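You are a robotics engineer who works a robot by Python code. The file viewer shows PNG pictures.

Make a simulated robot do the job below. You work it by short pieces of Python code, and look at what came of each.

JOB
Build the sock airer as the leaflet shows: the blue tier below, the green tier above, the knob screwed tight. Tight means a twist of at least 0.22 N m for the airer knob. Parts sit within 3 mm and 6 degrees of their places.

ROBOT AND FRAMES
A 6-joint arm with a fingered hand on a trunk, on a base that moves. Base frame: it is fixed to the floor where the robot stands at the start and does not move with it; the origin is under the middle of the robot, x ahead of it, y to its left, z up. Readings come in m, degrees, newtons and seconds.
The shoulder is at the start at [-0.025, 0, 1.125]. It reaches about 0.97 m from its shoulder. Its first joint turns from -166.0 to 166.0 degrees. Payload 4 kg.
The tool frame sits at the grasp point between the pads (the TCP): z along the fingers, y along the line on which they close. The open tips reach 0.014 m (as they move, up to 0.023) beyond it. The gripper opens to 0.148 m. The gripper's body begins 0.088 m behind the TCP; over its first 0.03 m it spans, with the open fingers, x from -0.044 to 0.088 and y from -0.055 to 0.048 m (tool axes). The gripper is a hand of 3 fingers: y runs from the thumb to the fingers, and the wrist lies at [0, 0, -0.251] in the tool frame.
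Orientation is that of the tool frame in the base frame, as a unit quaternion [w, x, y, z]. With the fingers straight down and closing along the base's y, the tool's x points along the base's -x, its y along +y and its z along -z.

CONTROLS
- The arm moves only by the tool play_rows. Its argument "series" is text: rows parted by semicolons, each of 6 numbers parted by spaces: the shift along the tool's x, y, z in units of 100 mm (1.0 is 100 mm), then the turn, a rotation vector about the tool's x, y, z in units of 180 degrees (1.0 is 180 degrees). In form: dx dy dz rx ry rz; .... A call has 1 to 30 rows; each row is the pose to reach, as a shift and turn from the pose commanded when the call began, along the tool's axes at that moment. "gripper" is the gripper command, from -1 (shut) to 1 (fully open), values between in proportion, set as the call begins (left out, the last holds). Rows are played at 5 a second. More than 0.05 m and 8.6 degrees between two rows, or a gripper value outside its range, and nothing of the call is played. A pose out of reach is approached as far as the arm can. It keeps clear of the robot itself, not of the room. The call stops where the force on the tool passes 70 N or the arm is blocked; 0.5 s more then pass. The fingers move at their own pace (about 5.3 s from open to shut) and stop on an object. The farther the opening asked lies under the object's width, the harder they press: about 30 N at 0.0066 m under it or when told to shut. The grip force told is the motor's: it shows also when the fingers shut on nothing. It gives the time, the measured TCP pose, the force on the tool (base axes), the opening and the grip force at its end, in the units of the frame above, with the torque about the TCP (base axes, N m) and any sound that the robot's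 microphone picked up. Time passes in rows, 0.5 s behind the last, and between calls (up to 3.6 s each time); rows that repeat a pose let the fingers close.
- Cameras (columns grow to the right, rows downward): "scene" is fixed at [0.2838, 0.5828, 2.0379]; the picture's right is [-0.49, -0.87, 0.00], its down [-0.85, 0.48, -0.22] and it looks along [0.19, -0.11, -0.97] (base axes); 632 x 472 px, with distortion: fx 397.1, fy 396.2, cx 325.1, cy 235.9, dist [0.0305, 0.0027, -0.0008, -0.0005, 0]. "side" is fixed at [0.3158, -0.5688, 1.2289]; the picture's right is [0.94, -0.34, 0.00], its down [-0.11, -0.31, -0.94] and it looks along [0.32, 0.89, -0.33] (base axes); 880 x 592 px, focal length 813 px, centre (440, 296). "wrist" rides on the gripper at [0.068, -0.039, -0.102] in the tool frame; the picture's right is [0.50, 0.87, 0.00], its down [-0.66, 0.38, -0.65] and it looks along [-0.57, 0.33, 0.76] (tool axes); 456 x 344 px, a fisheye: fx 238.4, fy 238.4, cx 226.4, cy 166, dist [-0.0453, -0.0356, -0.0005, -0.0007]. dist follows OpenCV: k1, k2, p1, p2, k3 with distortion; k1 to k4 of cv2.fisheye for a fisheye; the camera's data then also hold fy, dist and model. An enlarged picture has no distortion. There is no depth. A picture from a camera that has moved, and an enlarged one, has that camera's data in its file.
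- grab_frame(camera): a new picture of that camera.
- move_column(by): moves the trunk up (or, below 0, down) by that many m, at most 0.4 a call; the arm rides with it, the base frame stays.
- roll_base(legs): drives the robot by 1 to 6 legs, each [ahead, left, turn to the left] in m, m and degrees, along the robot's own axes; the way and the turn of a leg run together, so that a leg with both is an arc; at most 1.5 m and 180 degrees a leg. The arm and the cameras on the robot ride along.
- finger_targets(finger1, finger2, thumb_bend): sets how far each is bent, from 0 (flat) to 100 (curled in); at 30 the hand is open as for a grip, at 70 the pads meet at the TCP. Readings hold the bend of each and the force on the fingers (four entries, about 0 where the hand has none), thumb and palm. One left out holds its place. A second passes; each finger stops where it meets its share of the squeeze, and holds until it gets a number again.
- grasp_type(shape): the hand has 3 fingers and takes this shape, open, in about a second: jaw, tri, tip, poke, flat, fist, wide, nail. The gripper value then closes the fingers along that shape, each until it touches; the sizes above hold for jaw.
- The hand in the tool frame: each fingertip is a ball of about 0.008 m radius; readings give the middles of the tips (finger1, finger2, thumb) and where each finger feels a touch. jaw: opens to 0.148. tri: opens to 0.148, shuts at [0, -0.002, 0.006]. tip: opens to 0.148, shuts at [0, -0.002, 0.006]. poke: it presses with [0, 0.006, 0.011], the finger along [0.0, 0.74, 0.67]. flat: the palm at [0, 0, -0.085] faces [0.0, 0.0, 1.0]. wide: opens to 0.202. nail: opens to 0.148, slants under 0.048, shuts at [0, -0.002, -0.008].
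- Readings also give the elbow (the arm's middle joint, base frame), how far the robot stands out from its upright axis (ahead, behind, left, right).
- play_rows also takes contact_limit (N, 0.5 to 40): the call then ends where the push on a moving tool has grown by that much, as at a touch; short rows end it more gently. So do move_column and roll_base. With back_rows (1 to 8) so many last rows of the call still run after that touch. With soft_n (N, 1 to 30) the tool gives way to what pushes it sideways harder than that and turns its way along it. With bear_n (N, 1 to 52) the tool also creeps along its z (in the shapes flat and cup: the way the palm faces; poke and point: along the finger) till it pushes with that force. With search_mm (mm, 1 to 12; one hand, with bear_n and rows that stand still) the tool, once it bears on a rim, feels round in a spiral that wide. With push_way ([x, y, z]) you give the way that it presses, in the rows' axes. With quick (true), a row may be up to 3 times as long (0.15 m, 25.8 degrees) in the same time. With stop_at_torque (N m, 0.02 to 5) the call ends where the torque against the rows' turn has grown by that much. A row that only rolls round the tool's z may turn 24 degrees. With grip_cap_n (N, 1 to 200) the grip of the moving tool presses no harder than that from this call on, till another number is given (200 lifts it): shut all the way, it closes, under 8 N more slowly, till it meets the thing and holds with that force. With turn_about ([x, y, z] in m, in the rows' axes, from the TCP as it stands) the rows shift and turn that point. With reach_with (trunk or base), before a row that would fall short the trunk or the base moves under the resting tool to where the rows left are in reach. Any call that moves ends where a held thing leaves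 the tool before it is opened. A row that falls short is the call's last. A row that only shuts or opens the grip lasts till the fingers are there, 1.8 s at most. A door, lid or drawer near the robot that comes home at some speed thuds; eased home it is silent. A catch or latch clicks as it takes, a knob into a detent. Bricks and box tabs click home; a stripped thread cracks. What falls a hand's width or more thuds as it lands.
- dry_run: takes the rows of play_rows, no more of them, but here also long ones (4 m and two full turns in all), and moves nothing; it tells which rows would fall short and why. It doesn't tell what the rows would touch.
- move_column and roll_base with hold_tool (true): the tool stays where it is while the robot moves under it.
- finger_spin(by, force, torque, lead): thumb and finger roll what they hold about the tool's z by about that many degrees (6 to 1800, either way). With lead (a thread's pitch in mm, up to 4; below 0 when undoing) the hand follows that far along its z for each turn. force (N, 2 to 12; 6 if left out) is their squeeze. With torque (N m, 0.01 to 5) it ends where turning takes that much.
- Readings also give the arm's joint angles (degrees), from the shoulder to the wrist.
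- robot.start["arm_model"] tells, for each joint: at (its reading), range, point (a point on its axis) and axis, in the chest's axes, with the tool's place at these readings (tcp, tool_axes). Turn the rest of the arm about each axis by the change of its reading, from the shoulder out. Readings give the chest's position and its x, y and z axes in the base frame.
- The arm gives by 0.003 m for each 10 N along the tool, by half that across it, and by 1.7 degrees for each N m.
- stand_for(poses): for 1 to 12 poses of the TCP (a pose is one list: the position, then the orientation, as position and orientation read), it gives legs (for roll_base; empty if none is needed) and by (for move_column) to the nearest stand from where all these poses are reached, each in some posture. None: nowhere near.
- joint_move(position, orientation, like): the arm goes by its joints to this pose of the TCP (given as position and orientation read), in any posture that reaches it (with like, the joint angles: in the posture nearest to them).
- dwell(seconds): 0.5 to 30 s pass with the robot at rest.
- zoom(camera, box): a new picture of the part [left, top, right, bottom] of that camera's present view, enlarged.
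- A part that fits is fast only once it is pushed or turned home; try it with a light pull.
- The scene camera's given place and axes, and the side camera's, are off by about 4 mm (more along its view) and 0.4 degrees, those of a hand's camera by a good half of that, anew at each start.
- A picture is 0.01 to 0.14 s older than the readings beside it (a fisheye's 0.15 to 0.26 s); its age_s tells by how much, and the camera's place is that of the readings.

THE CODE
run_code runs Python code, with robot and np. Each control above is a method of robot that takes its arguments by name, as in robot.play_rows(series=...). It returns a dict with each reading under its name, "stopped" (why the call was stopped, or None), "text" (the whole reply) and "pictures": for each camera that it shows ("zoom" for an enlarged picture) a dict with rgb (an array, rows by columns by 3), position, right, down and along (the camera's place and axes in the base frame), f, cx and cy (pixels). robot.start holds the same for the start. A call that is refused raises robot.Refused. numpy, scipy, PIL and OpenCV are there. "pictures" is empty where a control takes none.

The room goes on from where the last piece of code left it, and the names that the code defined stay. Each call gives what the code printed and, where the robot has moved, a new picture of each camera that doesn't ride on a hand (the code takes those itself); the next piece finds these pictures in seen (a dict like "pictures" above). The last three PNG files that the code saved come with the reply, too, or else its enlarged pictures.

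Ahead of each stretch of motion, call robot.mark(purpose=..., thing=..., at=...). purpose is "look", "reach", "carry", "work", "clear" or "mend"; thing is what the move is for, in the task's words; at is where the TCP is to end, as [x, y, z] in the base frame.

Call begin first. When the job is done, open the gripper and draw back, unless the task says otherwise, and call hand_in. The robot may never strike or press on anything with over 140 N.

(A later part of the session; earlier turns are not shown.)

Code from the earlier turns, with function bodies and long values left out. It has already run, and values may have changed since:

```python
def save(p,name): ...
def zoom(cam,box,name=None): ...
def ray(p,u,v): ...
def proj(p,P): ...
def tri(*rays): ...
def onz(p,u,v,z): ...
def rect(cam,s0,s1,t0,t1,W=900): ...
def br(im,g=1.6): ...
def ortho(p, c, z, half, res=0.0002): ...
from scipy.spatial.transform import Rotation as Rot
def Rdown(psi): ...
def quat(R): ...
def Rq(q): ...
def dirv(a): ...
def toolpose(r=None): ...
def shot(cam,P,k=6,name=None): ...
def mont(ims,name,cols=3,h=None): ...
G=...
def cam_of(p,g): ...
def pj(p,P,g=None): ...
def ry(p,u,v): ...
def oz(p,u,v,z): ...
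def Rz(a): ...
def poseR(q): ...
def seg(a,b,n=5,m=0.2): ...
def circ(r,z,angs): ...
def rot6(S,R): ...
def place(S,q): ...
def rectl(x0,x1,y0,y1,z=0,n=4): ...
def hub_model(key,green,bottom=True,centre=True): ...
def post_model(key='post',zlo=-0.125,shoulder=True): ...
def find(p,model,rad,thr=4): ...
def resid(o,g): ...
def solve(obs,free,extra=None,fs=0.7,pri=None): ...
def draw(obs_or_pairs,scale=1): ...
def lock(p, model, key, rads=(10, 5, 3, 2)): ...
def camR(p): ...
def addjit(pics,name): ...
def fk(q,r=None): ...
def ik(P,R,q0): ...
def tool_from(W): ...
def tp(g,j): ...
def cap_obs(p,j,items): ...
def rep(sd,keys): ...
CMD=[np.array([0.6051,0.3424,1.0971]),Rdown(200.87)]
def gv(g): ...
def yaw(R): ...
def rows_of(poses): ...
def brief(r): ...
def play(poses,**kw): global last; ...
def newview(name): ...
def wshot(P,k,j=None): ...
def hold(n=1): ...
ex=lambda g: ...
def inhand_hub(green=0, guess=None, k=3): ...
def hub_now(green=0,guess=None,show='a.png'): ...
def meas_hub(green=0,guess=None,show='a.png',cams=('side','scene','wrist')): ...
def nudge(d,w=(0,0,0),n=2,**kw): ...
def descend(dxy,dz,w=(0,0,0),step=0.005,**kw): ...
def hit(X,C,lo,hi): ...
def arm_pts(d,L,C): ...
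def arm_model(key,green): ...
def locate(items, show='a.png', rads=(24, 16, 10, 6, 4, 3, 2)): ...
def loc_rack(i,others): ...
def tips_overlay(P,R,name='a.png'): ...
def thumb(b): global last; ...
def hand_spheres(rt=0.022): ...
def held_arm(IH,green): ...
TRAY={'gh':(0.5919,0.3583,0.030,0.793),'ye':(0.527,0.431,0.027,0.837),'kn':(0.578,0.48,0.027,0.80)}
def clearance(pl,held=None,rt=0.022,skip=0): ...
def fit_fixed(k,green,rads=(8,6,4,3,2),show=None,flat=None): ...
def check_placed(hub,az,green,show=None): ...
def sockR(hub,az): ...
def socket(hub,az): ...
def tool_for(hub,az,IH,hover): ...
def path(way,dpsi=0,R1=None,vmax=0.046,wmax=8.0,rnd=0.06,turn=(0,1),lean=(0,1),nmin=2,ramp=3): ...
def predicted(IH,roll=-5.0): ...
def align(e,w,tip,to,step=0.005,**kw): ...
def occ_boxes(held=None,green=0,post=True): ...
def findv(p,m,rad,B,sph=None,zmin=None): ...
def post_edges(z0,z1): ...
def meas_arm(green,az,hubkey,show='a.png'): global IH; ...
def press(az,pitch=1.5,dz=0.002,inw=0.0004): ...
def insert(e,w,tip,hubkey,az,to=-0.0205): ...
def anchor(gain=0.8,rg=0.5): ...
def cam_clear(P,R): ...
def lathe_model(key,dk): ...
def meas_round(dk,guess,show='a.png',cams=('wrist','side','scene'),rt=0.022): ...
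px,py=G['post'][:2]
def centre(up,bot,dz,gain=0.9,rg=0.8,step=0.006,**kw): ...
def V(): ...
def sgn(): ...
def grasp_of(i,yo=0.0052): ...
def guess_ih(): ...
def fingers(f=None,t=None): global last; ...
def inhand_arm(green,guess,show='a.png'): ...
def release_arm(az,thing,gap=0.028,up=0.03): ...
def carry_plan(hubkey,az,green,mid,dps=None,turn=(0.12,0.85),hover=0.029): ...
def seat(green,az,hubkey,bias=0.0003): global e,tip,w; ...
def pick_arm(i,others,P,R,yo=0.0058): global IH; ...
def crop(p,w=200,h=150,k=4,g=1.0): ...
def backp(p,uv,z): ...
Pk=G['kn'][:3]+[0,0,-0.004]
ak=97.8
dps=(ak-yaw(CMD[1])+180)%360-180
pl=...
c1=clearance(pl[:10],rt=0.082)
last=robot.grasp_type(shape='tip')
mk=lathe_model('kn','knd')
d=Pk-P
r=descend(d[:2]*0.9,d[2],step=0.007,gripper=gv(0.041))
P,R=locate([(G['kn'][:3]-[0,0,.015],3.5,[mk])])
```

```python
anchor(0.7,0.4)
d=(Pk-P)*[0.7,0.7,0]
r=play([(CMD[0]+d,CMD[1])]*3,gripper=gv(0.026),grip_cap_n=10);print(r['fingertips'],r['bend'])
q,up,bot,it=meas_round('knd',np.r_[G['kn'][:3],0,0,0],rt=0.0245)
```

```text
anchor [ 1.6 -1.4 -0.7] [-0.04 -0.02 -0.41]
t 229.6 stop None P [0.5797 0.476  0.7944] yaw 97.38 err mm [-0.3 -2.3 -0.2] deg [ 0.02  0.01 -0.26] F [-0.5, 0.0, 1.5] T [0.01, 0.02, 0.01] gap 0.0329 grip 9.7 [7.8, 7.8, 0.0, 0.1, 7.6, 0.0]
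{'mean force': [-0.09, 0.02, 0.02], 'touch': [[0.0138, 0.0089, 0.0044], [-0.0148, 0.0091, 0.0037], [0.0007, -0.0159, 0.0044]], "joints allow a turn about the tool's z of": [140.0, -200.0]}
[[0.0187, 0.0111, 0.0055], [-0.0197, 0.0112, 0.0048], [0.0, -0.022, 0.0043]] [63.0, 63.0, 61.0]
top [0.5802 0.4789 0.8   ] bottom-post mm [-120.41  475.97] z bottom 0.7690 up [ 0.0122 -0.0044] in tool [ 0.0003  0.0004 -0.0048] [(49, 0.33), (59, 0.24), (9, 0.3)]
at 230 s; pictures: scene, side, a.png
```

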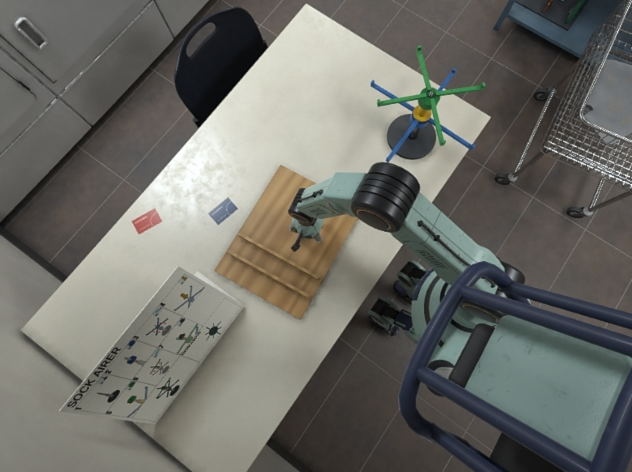

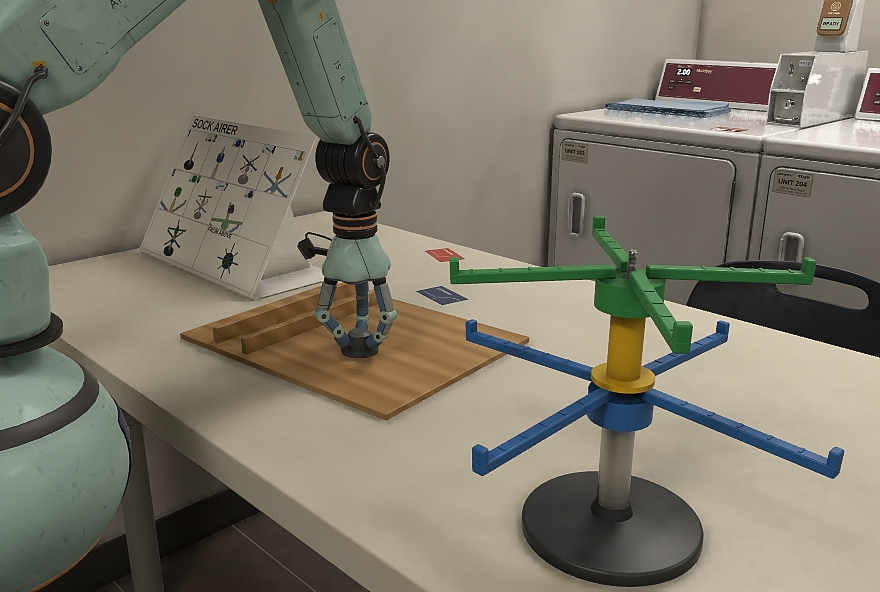

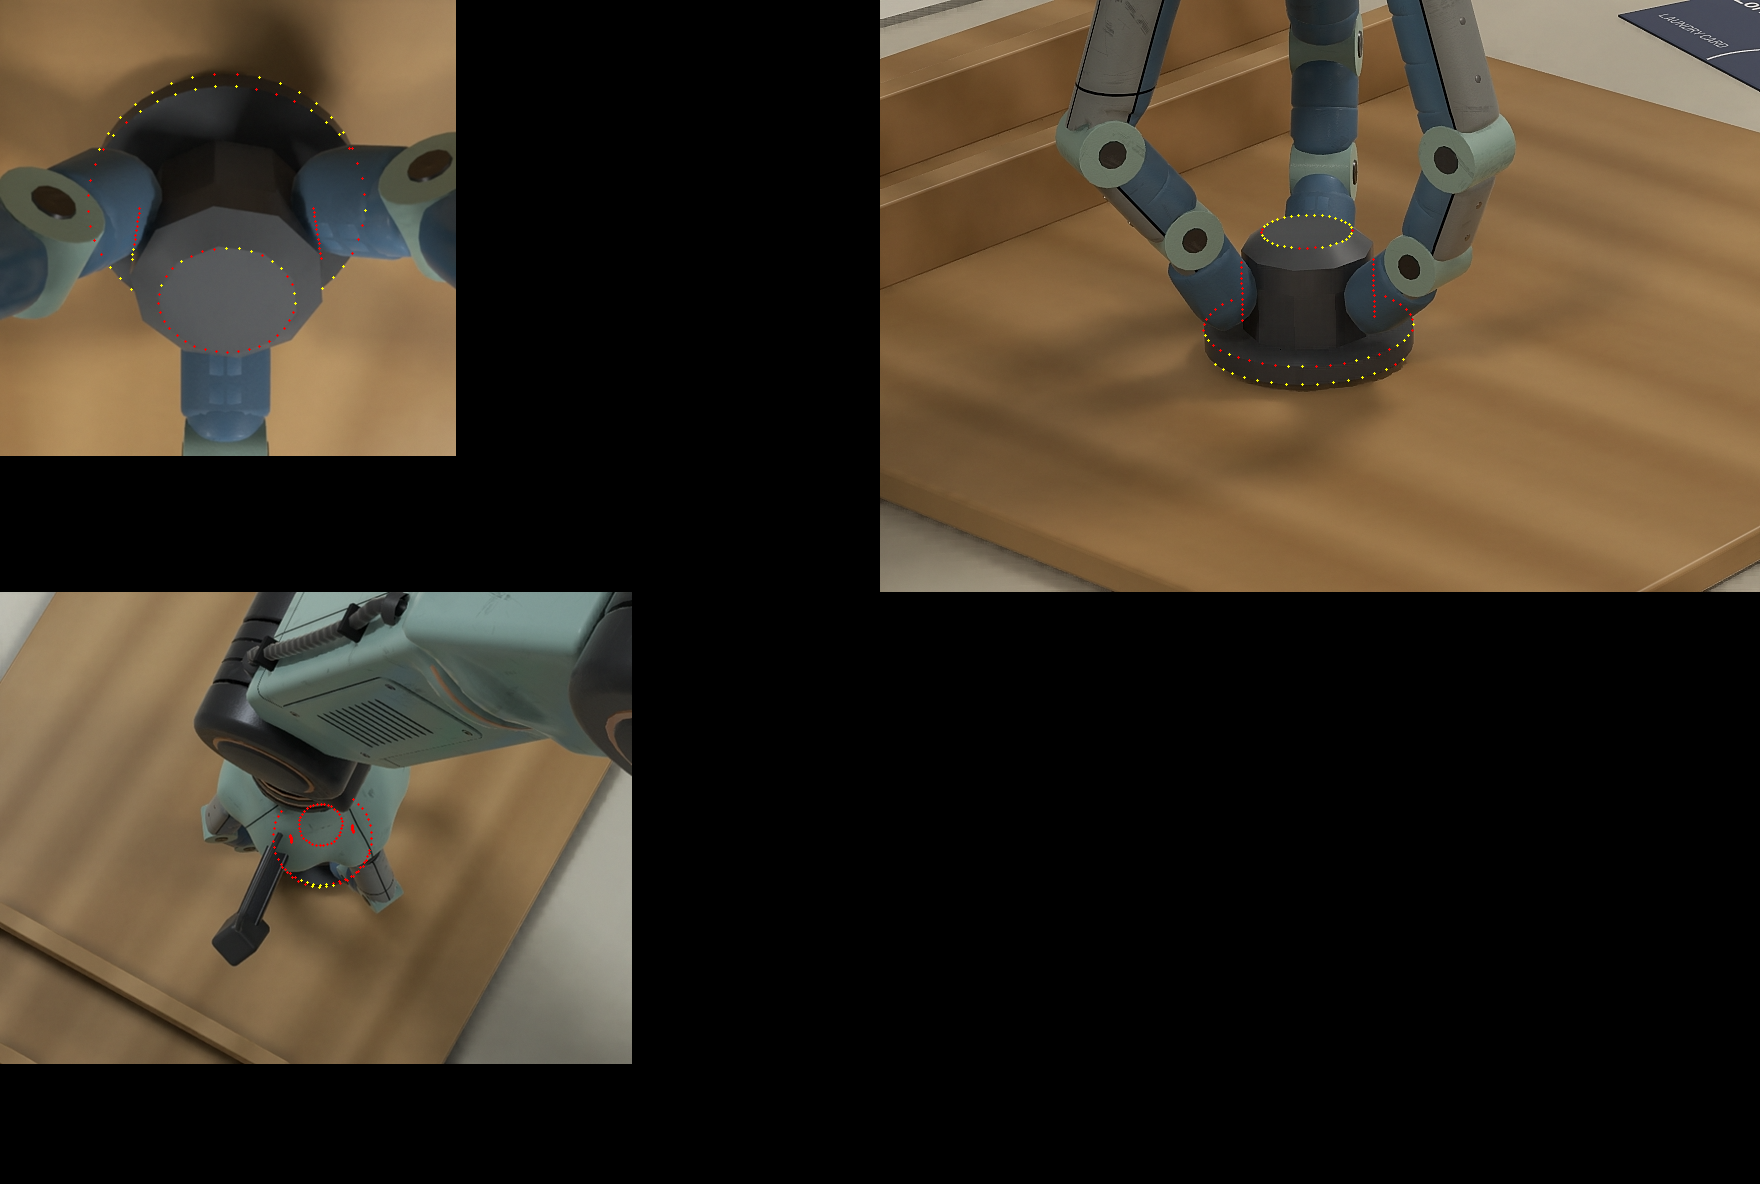

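```python
itk=it.copy();upk=tp(G,'jt')[1].T@up
G['st']=np.r_[px,py,1.034,0.];G['str']=np.array([0.0032])
def stud_model(g,p):
    q=g['st'];A=np.linspace(0,2*np.pi,28,endpoint=False);S=[circ(g['str'][0],0,A)]
    if p['cam']!='side':
        C=cam_of(p,g)[0]-q[:3];az_=np.arctan2(C[1],C[0])
        for s in(-1,1):
            e_=np.array([np.cos(az_+s*np.pi/2),np.sin(az_+s*np.pi/2),0])*0.0041;S.append(seg(e_+[0,0,-.003],e_+[0,0,-.018],12,0))
    return place(np.vstack(S),q)
pics=[shot('side',G['st'][:3]),shot('scene',G['st'][:3])]
for rad in(5,4,3,2):
    ob=[find(p,stud_model,rad if p['cam']=='side' else min(rad,3)) for p in pics]
    sd=solve(ob,['st','str'],fs=1,pri={'st':(np.r_[px,py,1.034,0],np.array([.002,.002,.002,.001]))})
print(G['st'],G['str'],sd['st'],(G['st'][:2]-[px,py])*1e3,[(int(o['ok'].sum()),round(float(np.median(np.abs(resid(o,G)))),2)) for o in ob])
ims=draw(ob);mont([crop({'rgb':np.array(i)},160,160,4) for i in ims],'a.png',2)
Rt=Rdown(206);Rt=Rot.from_rotvec(np.cross(Rt@upk,[0,0,1.])*0.5).as_matrix()@Rt
Pt=np.r_[px,py,1.034+0.010+0.031]-Rt@itk
heldk=np.array([np.r_[dirv(a_)*0.024+[0,0,0.024],0.004] for a_ in range(0,360,15)]+[np.r_[dirv(a_)*0.012+[0,0,0.023],0.004] for a_ in range(0,360,30)])
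TRAY.pop('kn',None)
pl=path([CMD[0]+[0,0,0.13],Pt+0.19*dirv(104)+[0,0,0.025],Pt+[0,0,0.025],Pt],dpsi=206-yaw(CMD[1]),R1=Rt,turn=(0.08,0.88),wmax=8.4,ramp=3.5)
print(len(pl),Pt,clearance(pl,heldk,rt=0.0245,skip=3));print(robot.dry_run(series=rows_of(pl))['text'][:300])
```

```text
[0.7004 0.0033 1.0339 0.    ] [0.003] [0.0001 0.0001 0.     0.001 ] [0.1359 0.1472] [(28, 0.07), (40, 0.43)]
20 [0.7007 0.003  1.0702] {'post': (0.01, 19), 'rack': (0.016, 3), 'stack': (0.033, 19), 'arm4': (0.021, 19), 'arm5': (0.02, 19), 'arm6': (0.02, 19), 'arm7': (0.02, 19)}
every row is in reach
fingertips at the last pose, as now bent (base frame): [[0.678, 0.002, 1.065], [0.712, 0.019, 1.065], [0.71, -0.019, 1.065]]
at 230 s; pictures: scene, side, a.png
```

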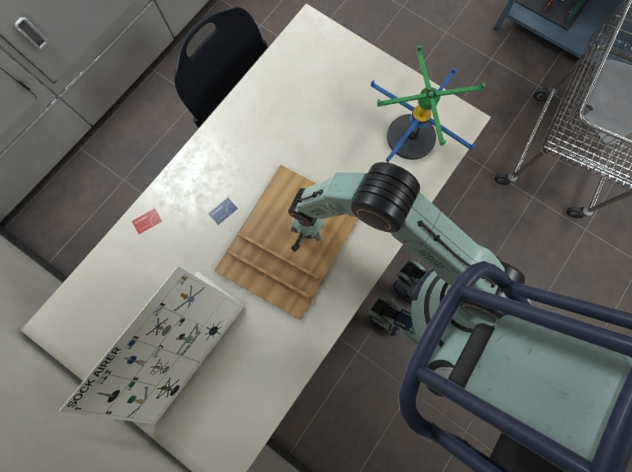

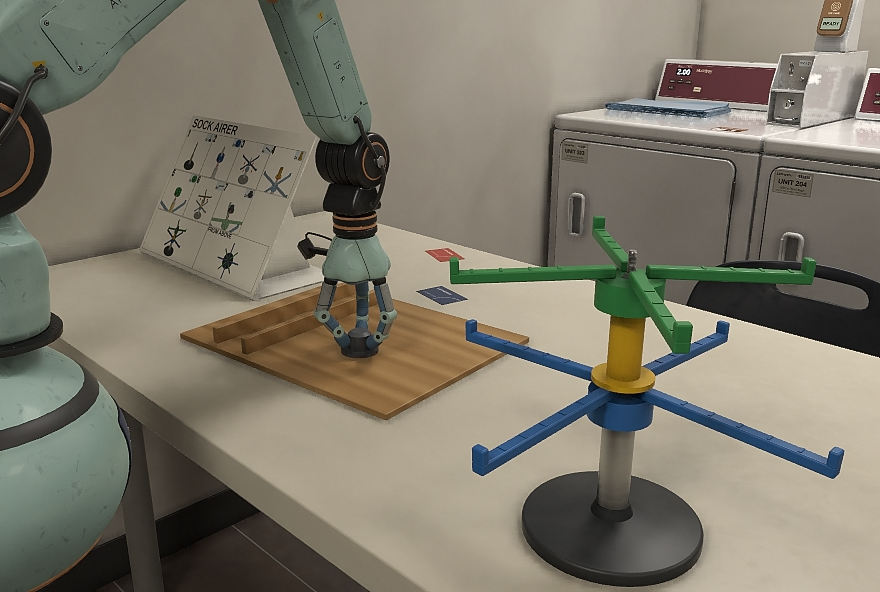

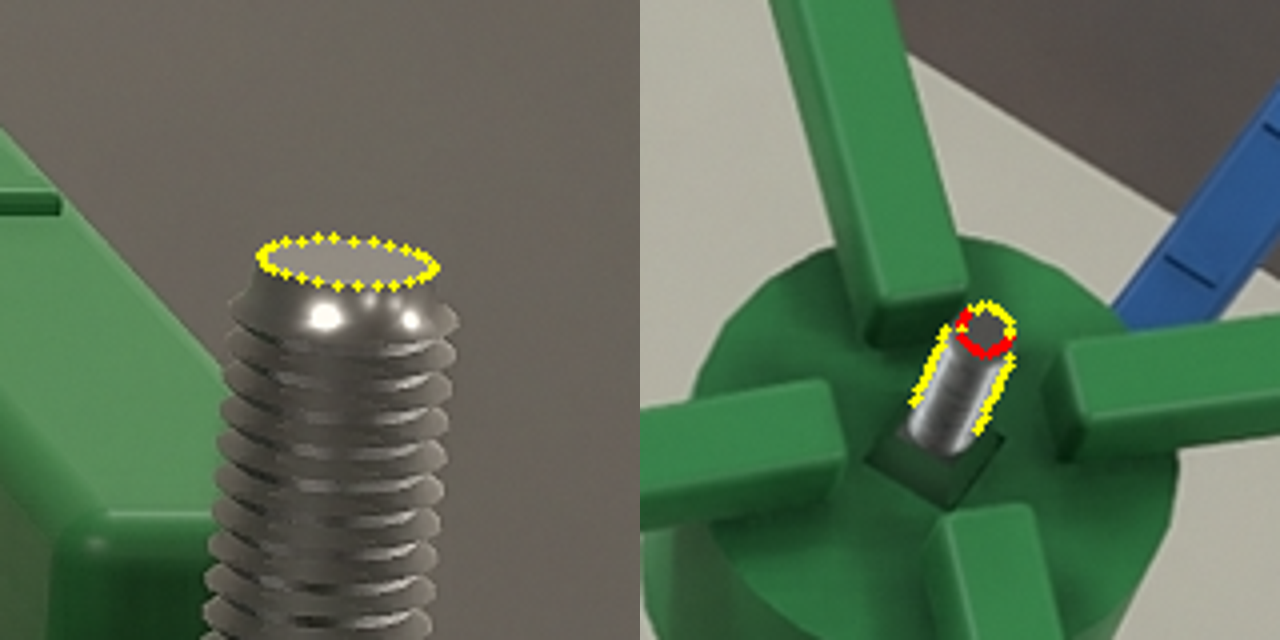

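```python
robot.mark(purpose="carry", thing="airer knob", at=[float(v) for v in Pt-[0,0,0.013]])
r=play(pl);print(r['joint angles'] if 'joint angles' in r else '')
q,up,bot,it=meas_round('knd',itk,rt=0.0245)
```

```text
t 234.0 stop None P [0.6986 0.0018 1.0705] yaw -153.99 err mm [-2.1 -1.2  0.3] deg [ 0.04 -0.34  0.01] F [-0.4, 0.5, -0.8] T [0.0, 0.02, -0.03] gap 0.0323 grip 10.1 [8.0, 7.8, 0.0, 0.1, 7.5, 0.0]
{'touch': [[0.0146, 0.0086, 0.0041], [-0.0151, 0.0093, 0.0045], [0.0008, -0.0158, 0.0048]], "joints allow a turn about the tool's z of": [310.0, -30.0]}
[45.5, 27.6, 0.0, 79.5, 6.5, 67.5, -142.9]
top [0.6982 0.0052 1.0742] bottom-post mm [-1.64  1.52] z bottom 1.0433 up [-0.0127  0.017 ] in tool [ 0.0004  0.0006 -0.0048] [(67, 0.33), (68, 0.27), (55, 0.22)]
at 234 s; pictures: scene, side, a.png
```

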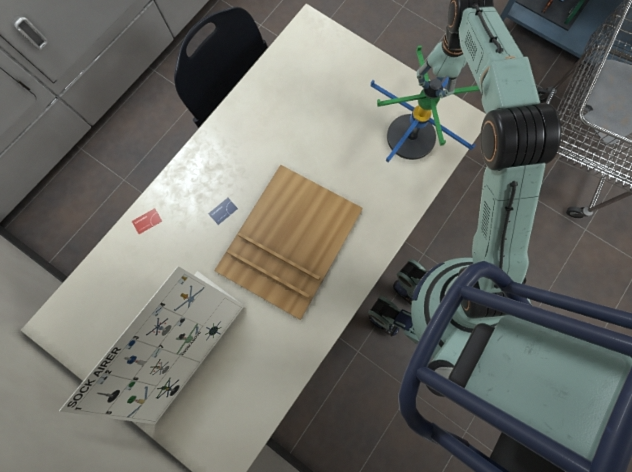

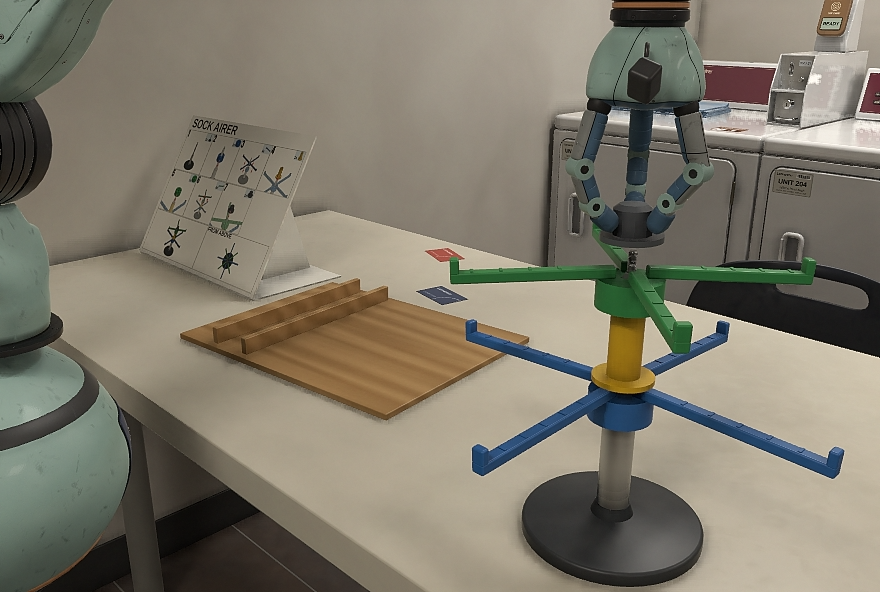

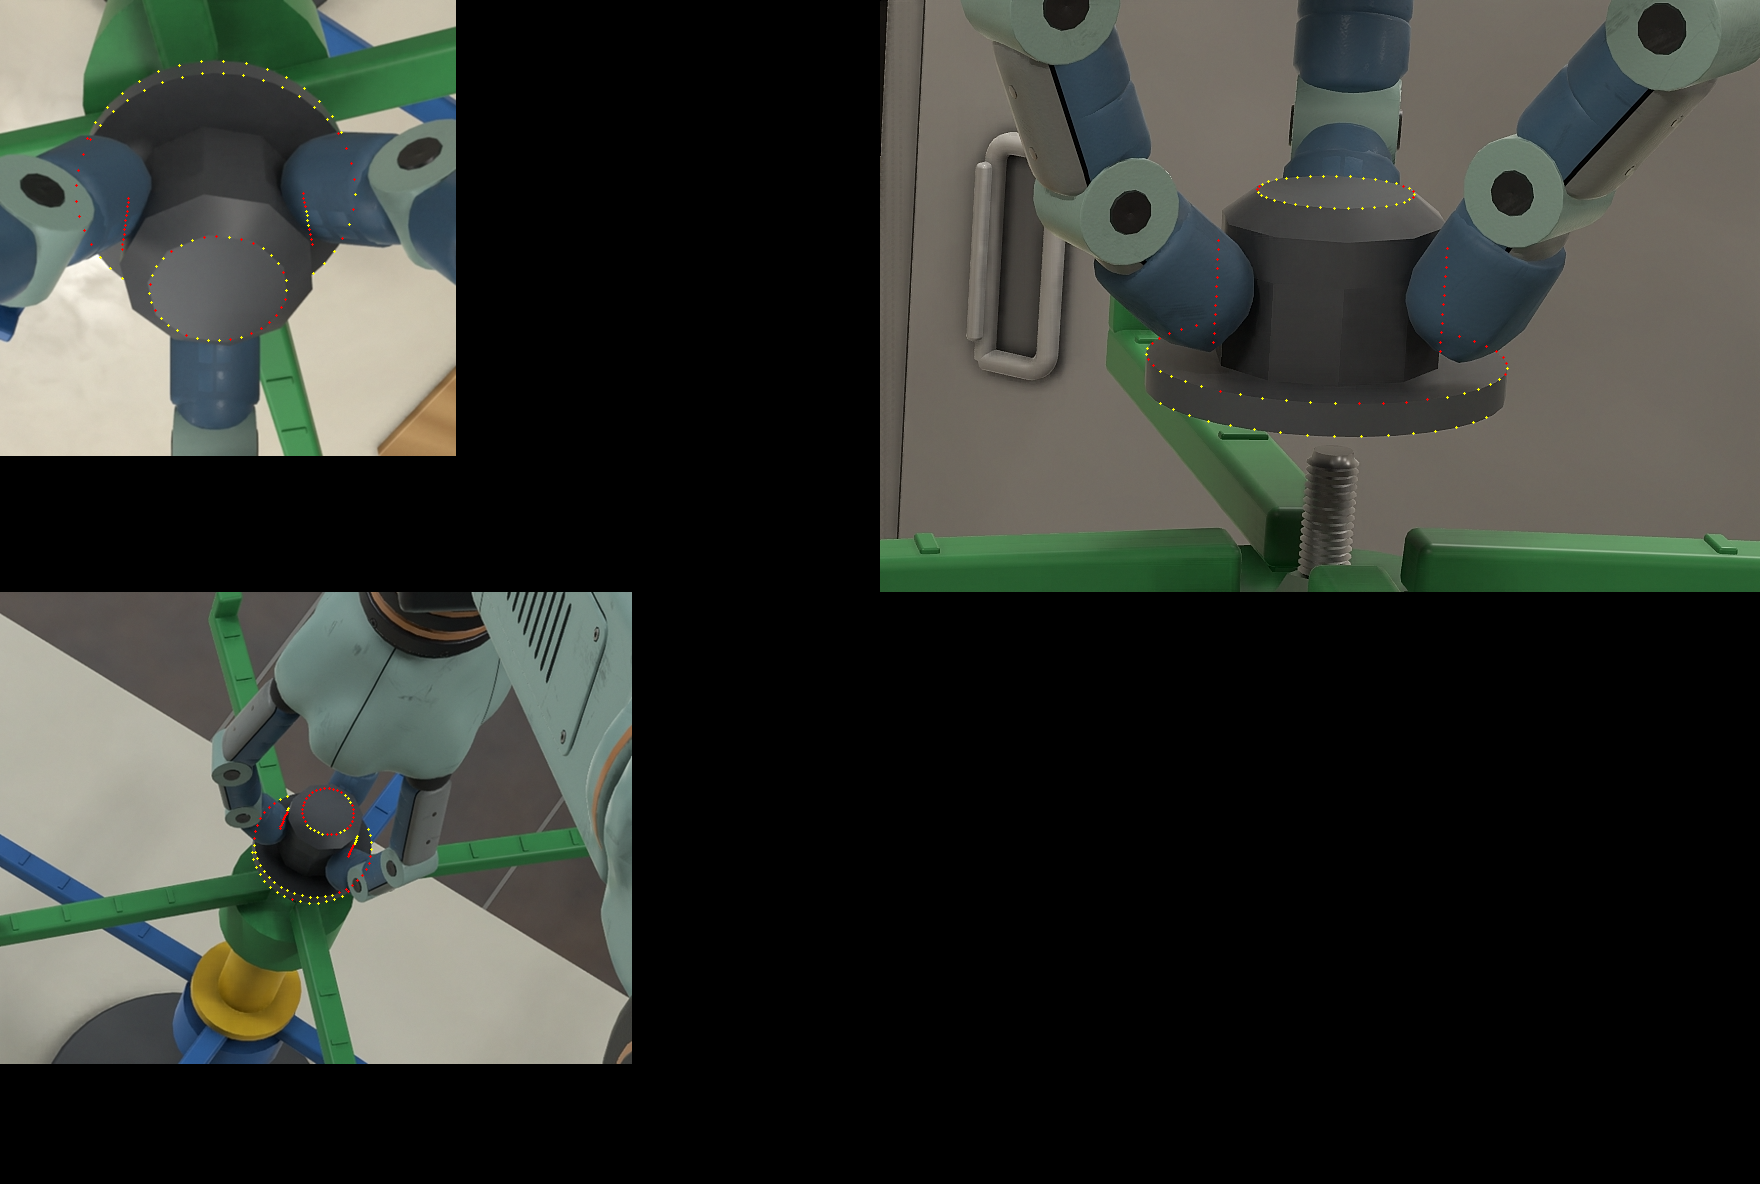

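```python
G['post'][:2]=(G['st'][:2]+G['post'][:2])/2
print('tool up',-tp(G,'jt')[1][:2,2],-toolpose(last)[1][:2,2])
anchor()
r=centre(up,bot,1.036-bot[2],gain=0.95,rg=0.55,step=0.004,contact_limit=4)
q,up,bot,it=meas_round('knd',it,rt=0.0245)
print('tool up',-tp(G,'jt')[1][:2,2],-toolpose(last)[1][:2,2])
```

```text
tool up [-0.0077 -0.0088] [-0.0064 -0.0076]
anchor [-1.8  1.9 -0.8] [ 0.11 -0.41  0.16]
t 234.7 stop None P [ 0.7006 -0.0001  1.0628] yaw -153.99 err mm [-0.5 -2.9  0.5] deg [-0.2   0.02 -0.06] F [0.0, 0.1, -1.4] T [0.01, 0.02, -0.03] gap 0.0324 grip 10.1 [8.5, 7.9, 0.1, 0.1, 7.3, 0.0]
{'touch': [[0.0146, 0.0087, 0.0052], [-0.0154, 0.0093, 0.0042], [0.0004, -0.0166, 0.0051]], "joints allow a turn about the tool's z of": [310.0, -30.0]}
top [0.7009 0.0033 1.0679] bottom-post mm [0.76 0.02] z bottom 1.0370 up [-0.0056  0.0038] in tool [ 0.0007  0.0004 -0.0049] [(66, 0.37), (64, 0.34), (56, 0.6)]
tool up [ 0.0011 -0.0118] [ 0.0032 -0.0136]
at 235 s; pictures: scene, side, a.png
```

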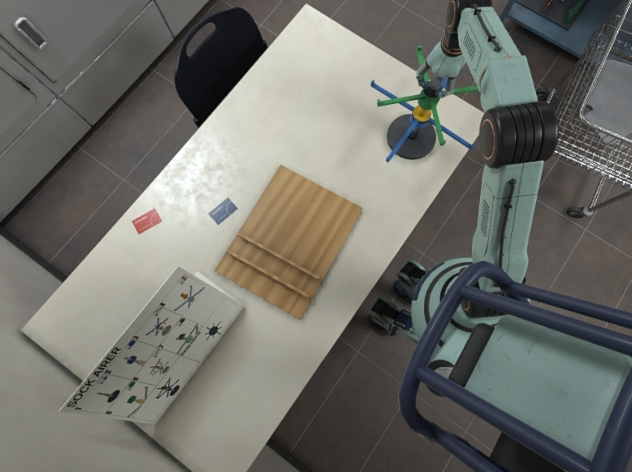

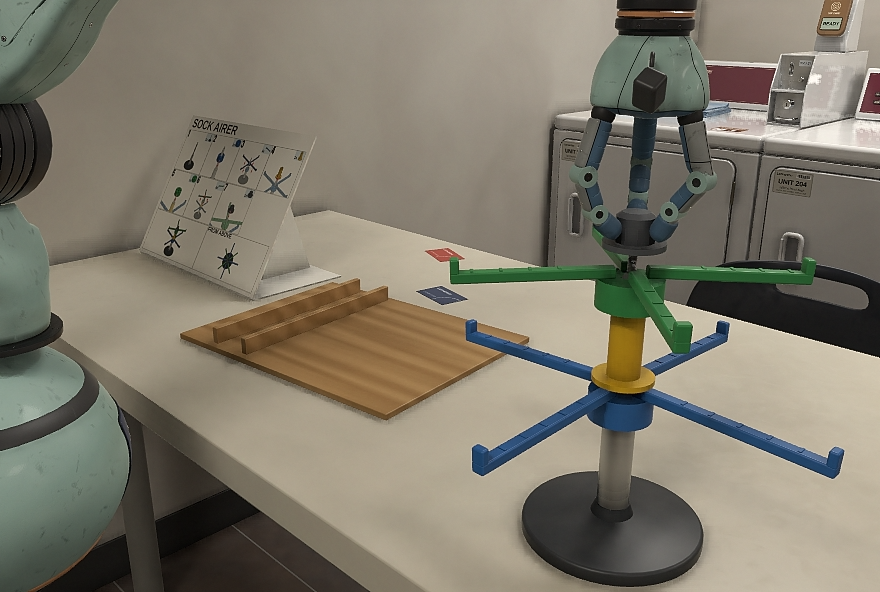

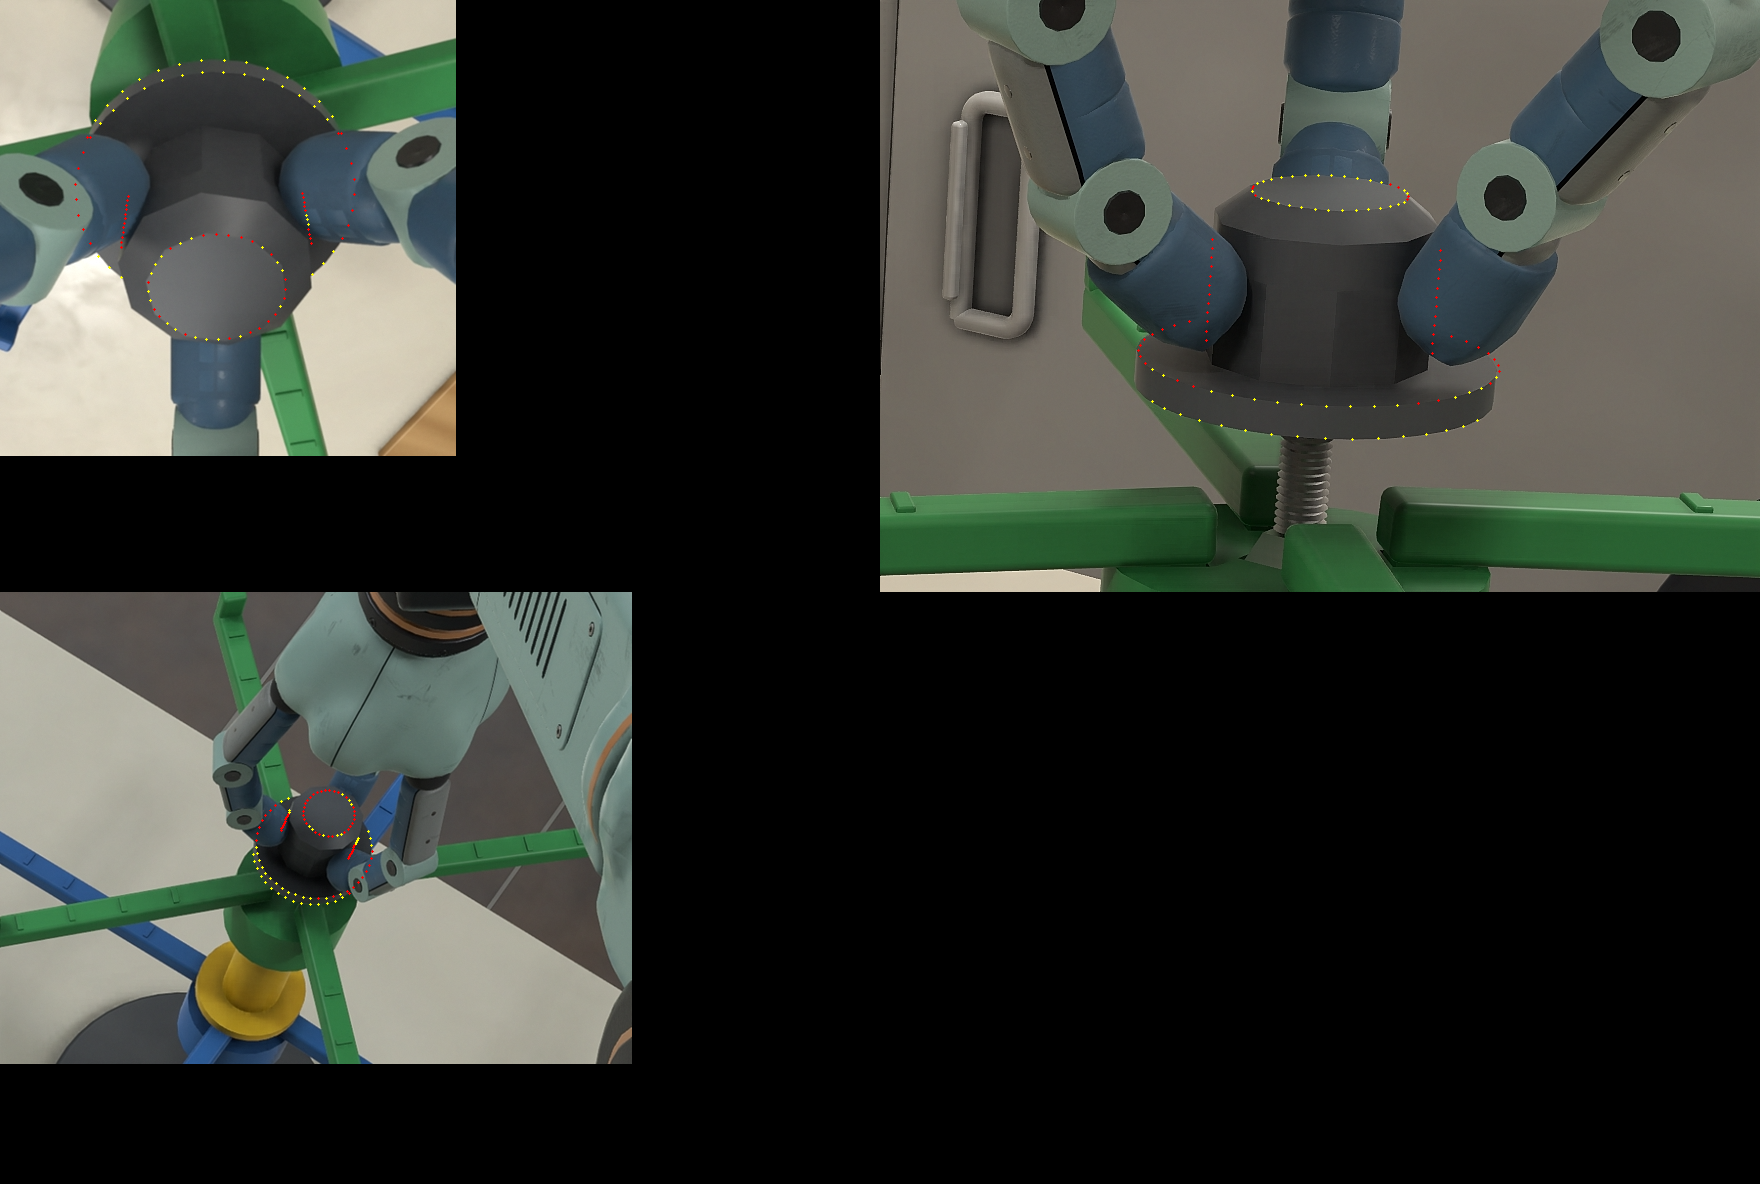

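```python
r=centre(up,bot,-0.015,gain=0.8,rg=0.0,step=0.0015,contact_limit=3)
q,up,bot,it=meas_round('knd',it,rt=0.0245)
print('tool up',-tp(G,'jt')[1][:2,2],-toolpose(last)[1][:2,2])
```

```text
t: 237.1
position: [0.7018, -0.0005, 1.0494]
orientation: [0.0, -0.225, 0.974, 0.007]
ft_force: [-3.2, 0.7, 1.1]
wrist_torque: [0.01, 0.05, 0.0]
finger_gap: 0.0324
gripper_force: 10.1
shape: tip
bend: [63.0, 63.0, 62.0]
finger forces: [9.5, 8.9, 0.1, 0.0, 6.4, 0.1]
fingertips: [[0.0189, 0.0122, 0.0049], [-0.0184, 0.0125, 0.0043], [-0.0003, -0.0205, 0.0049]]
touch: [[0.0146, 0.0086, 0.0042], [-0.01
t 237.1 stop stopped in row 10: the force on the tool changed by as much as was asked; the commanded pose now lies on the row's line, as far along as the tool got P [ 0.7018 -0.0005  1.0494] yaw -153.99 err mm [0. 0. 0.] deg [-0.2   0.02 -0.06] F [-3.2, 0.7, 1.1] T [0.01, 0.05, 0.0] gap 0.0324 grip 10.1 [9.5, 8.9, 0.1, 0.0, 6.4, 0.1]
{'touch': [[0.0146, 0.0086, 0.0042], [-0.0143, 0.0092, 0.0044], [0.0001, -0.0162, 0.0037]], "joints allow a turn about the tool's z of": [310.0, -30.0], 'stopped in row 10': "the force on the tool changed by as much as was asked; the commanded pose now lies on the row's line, as far along as the tool got"}
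top [0.7004 0.0031 1.0551] bottom-post mm [ 0.02 -0.05] z bottom 1.0242 up [ 0.0014 -0.0001] in tool [ 0.0008  0.0008 -0.0051] [(63, 0.36), (64, 0.33), (54, 0.2)]
tool up [ 0.0019 -0.0125] [ 0.0032 -0.0136]
at 237 s; pictures: scene, side, a.png
```

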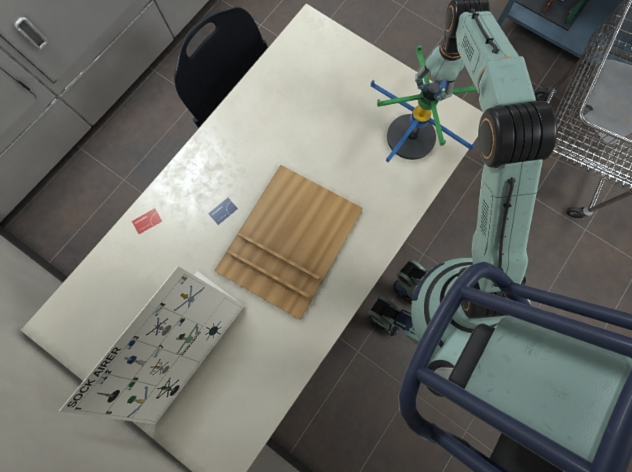

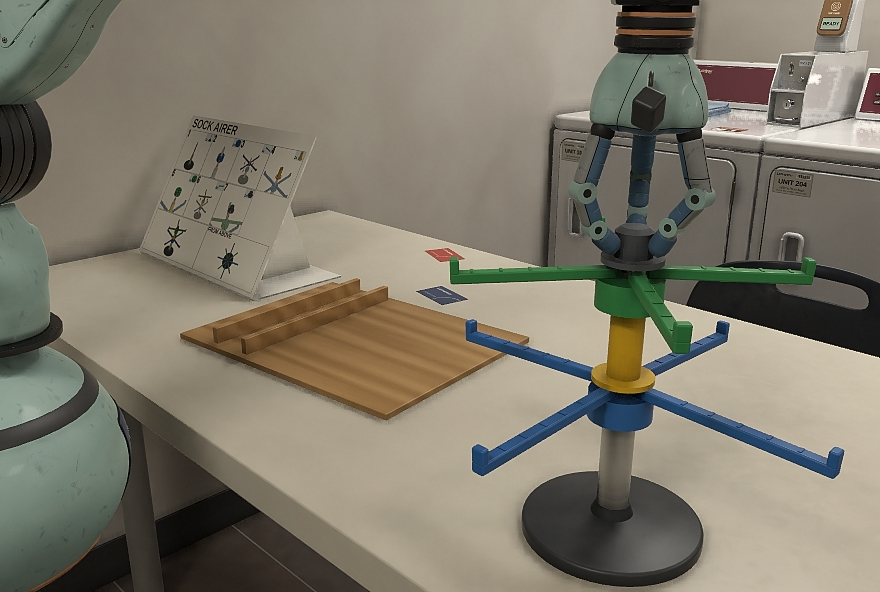

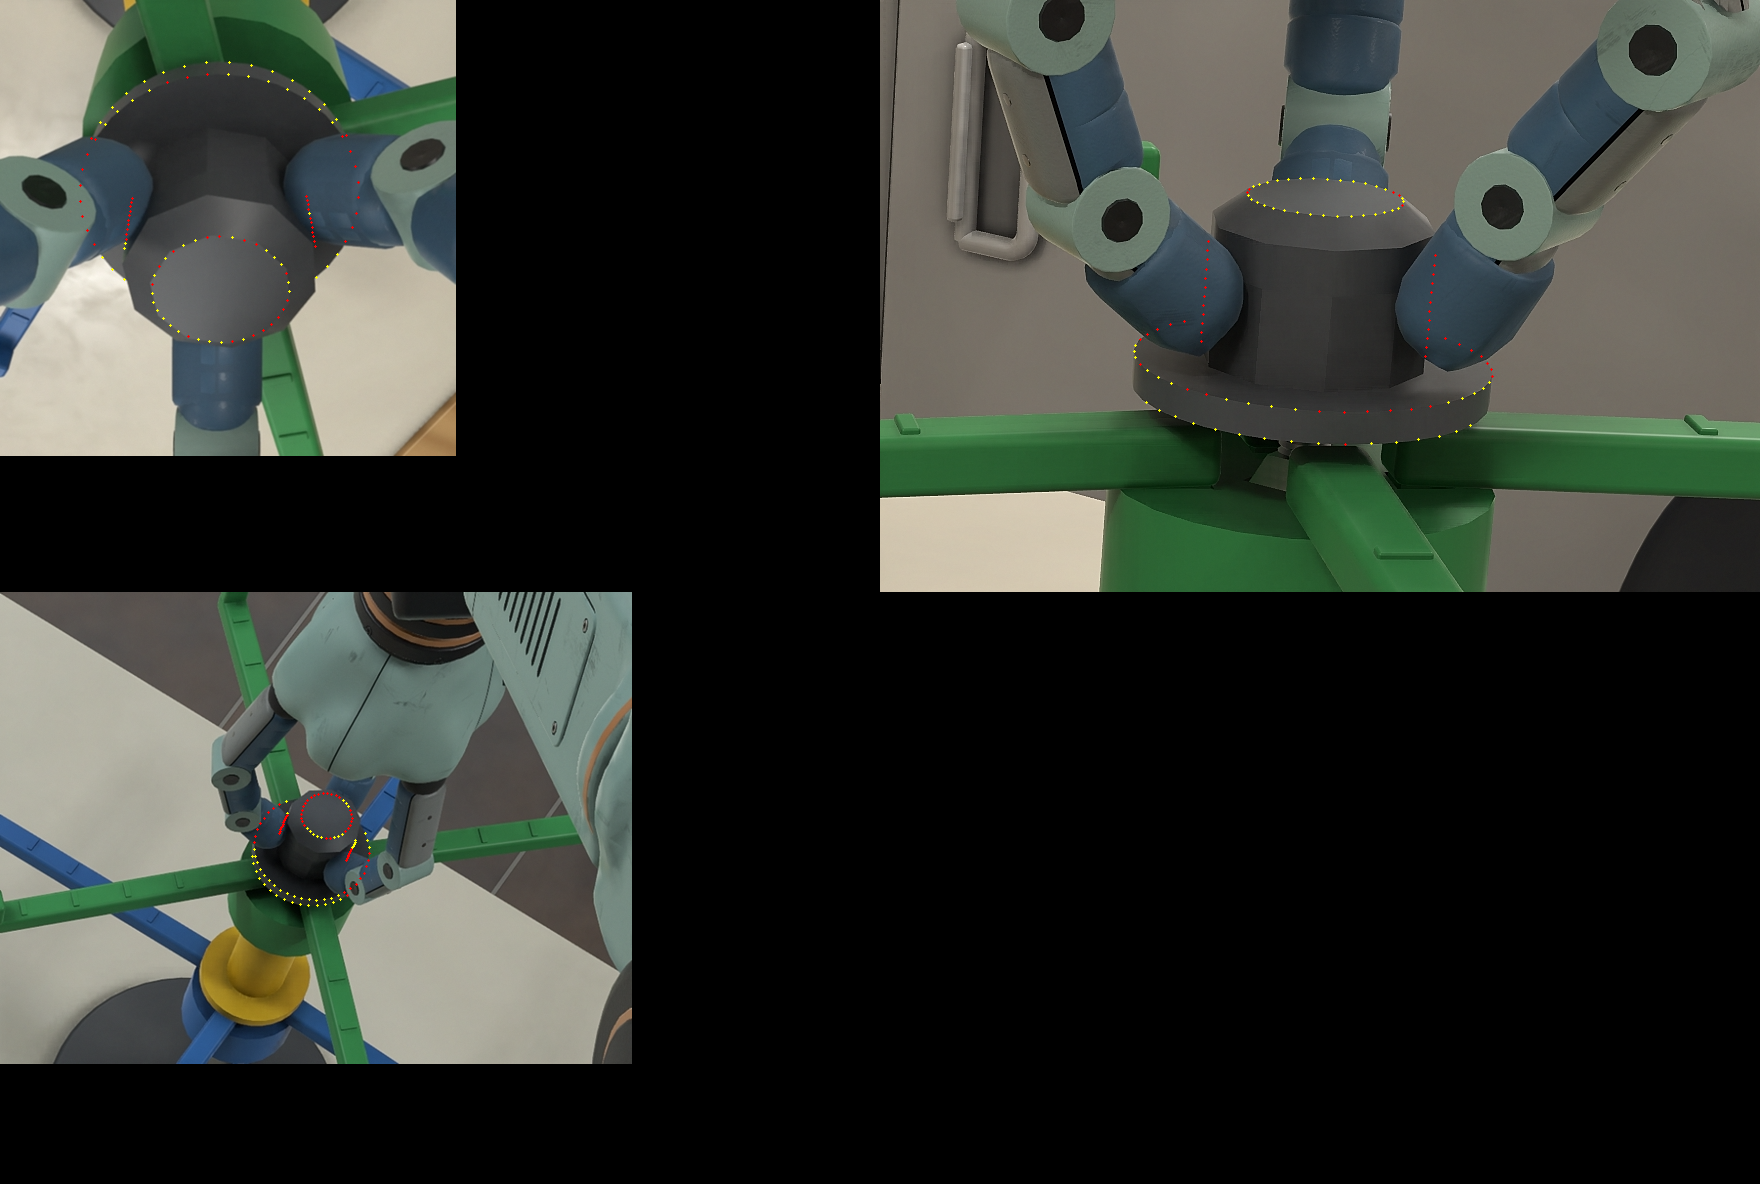

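```python
robot.mark(purpose="work", thing="airer knob", at=[0.7004,0.0031,1.045])
z0=q[2]
last=r=robot.finger_spin(by=540,force=6,torque=0.15,lead=1.25)
print(r['text'])
CMD[0]=toolpose(r)[0]
q,up,bot,it=meas_round('knd',np.r_[q[:2],q[2]-0.001,0,0,0],rt=0.026);print('sank mm',(z0-q[2])*1e3)
```

```text
t: 261.9
position: [0.6994, -0.0006, 1.0482]
orientation: [-0.011, 0.974, 0.227, 0.001]
ft_force: [-0.4, 0.7, -0.1]
mean force: [-0.27, -0.14, 0.11]
wrist_torque: [-0.02, -0.02, 0.01]
finger_gap: 0.0426
gripper_force: 0.1
shape: tip
bend: [59.0, 58.0, 58.0]
finger forces: [0.1, 0.0, 0.0, 0.1, 0.1, 0.1]
fingertips: [[0.0248, 0.0151, 0.0054], [-0.0253, 0.0142, 0.0062], [-0.0007, -0.0301, 0.0063]]
joint angles: [45.7, 29.8, 0.0, 79.4, 7.1, 66.3, 36.2]
elbow: [0.4056, 0.1415, 1.4077]
trunk travel left (down, up): [-0.274, 0.043]
robot x, y, heading: [0.1929, 0.2235, 20.6]
stands out: [0.483, 0.278, 0.334, 0.456]
chest position: [0.1431, 0.208, 1.1298]
chest axes: [[0.9263, 0.3526, -0.1331], [-0.3558, 0.9346, 0.0], [0.1244, 0.0473, 0.9911]]
fingers rolled: 540.0
strokes: 4
top [0.7004 0.0032 1.0533] bottom-post mm [0.09 0.05] z bottom 1.0223 up [-0.0004 -0.0005] in tool [ 0.0008 -0.0014 -0.0052] [(72, 0.27), (77, 0.33), (45, 0.11)]
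sank mm 1.880351215638676
at 262 s; pictures: scene, side, a.png
```

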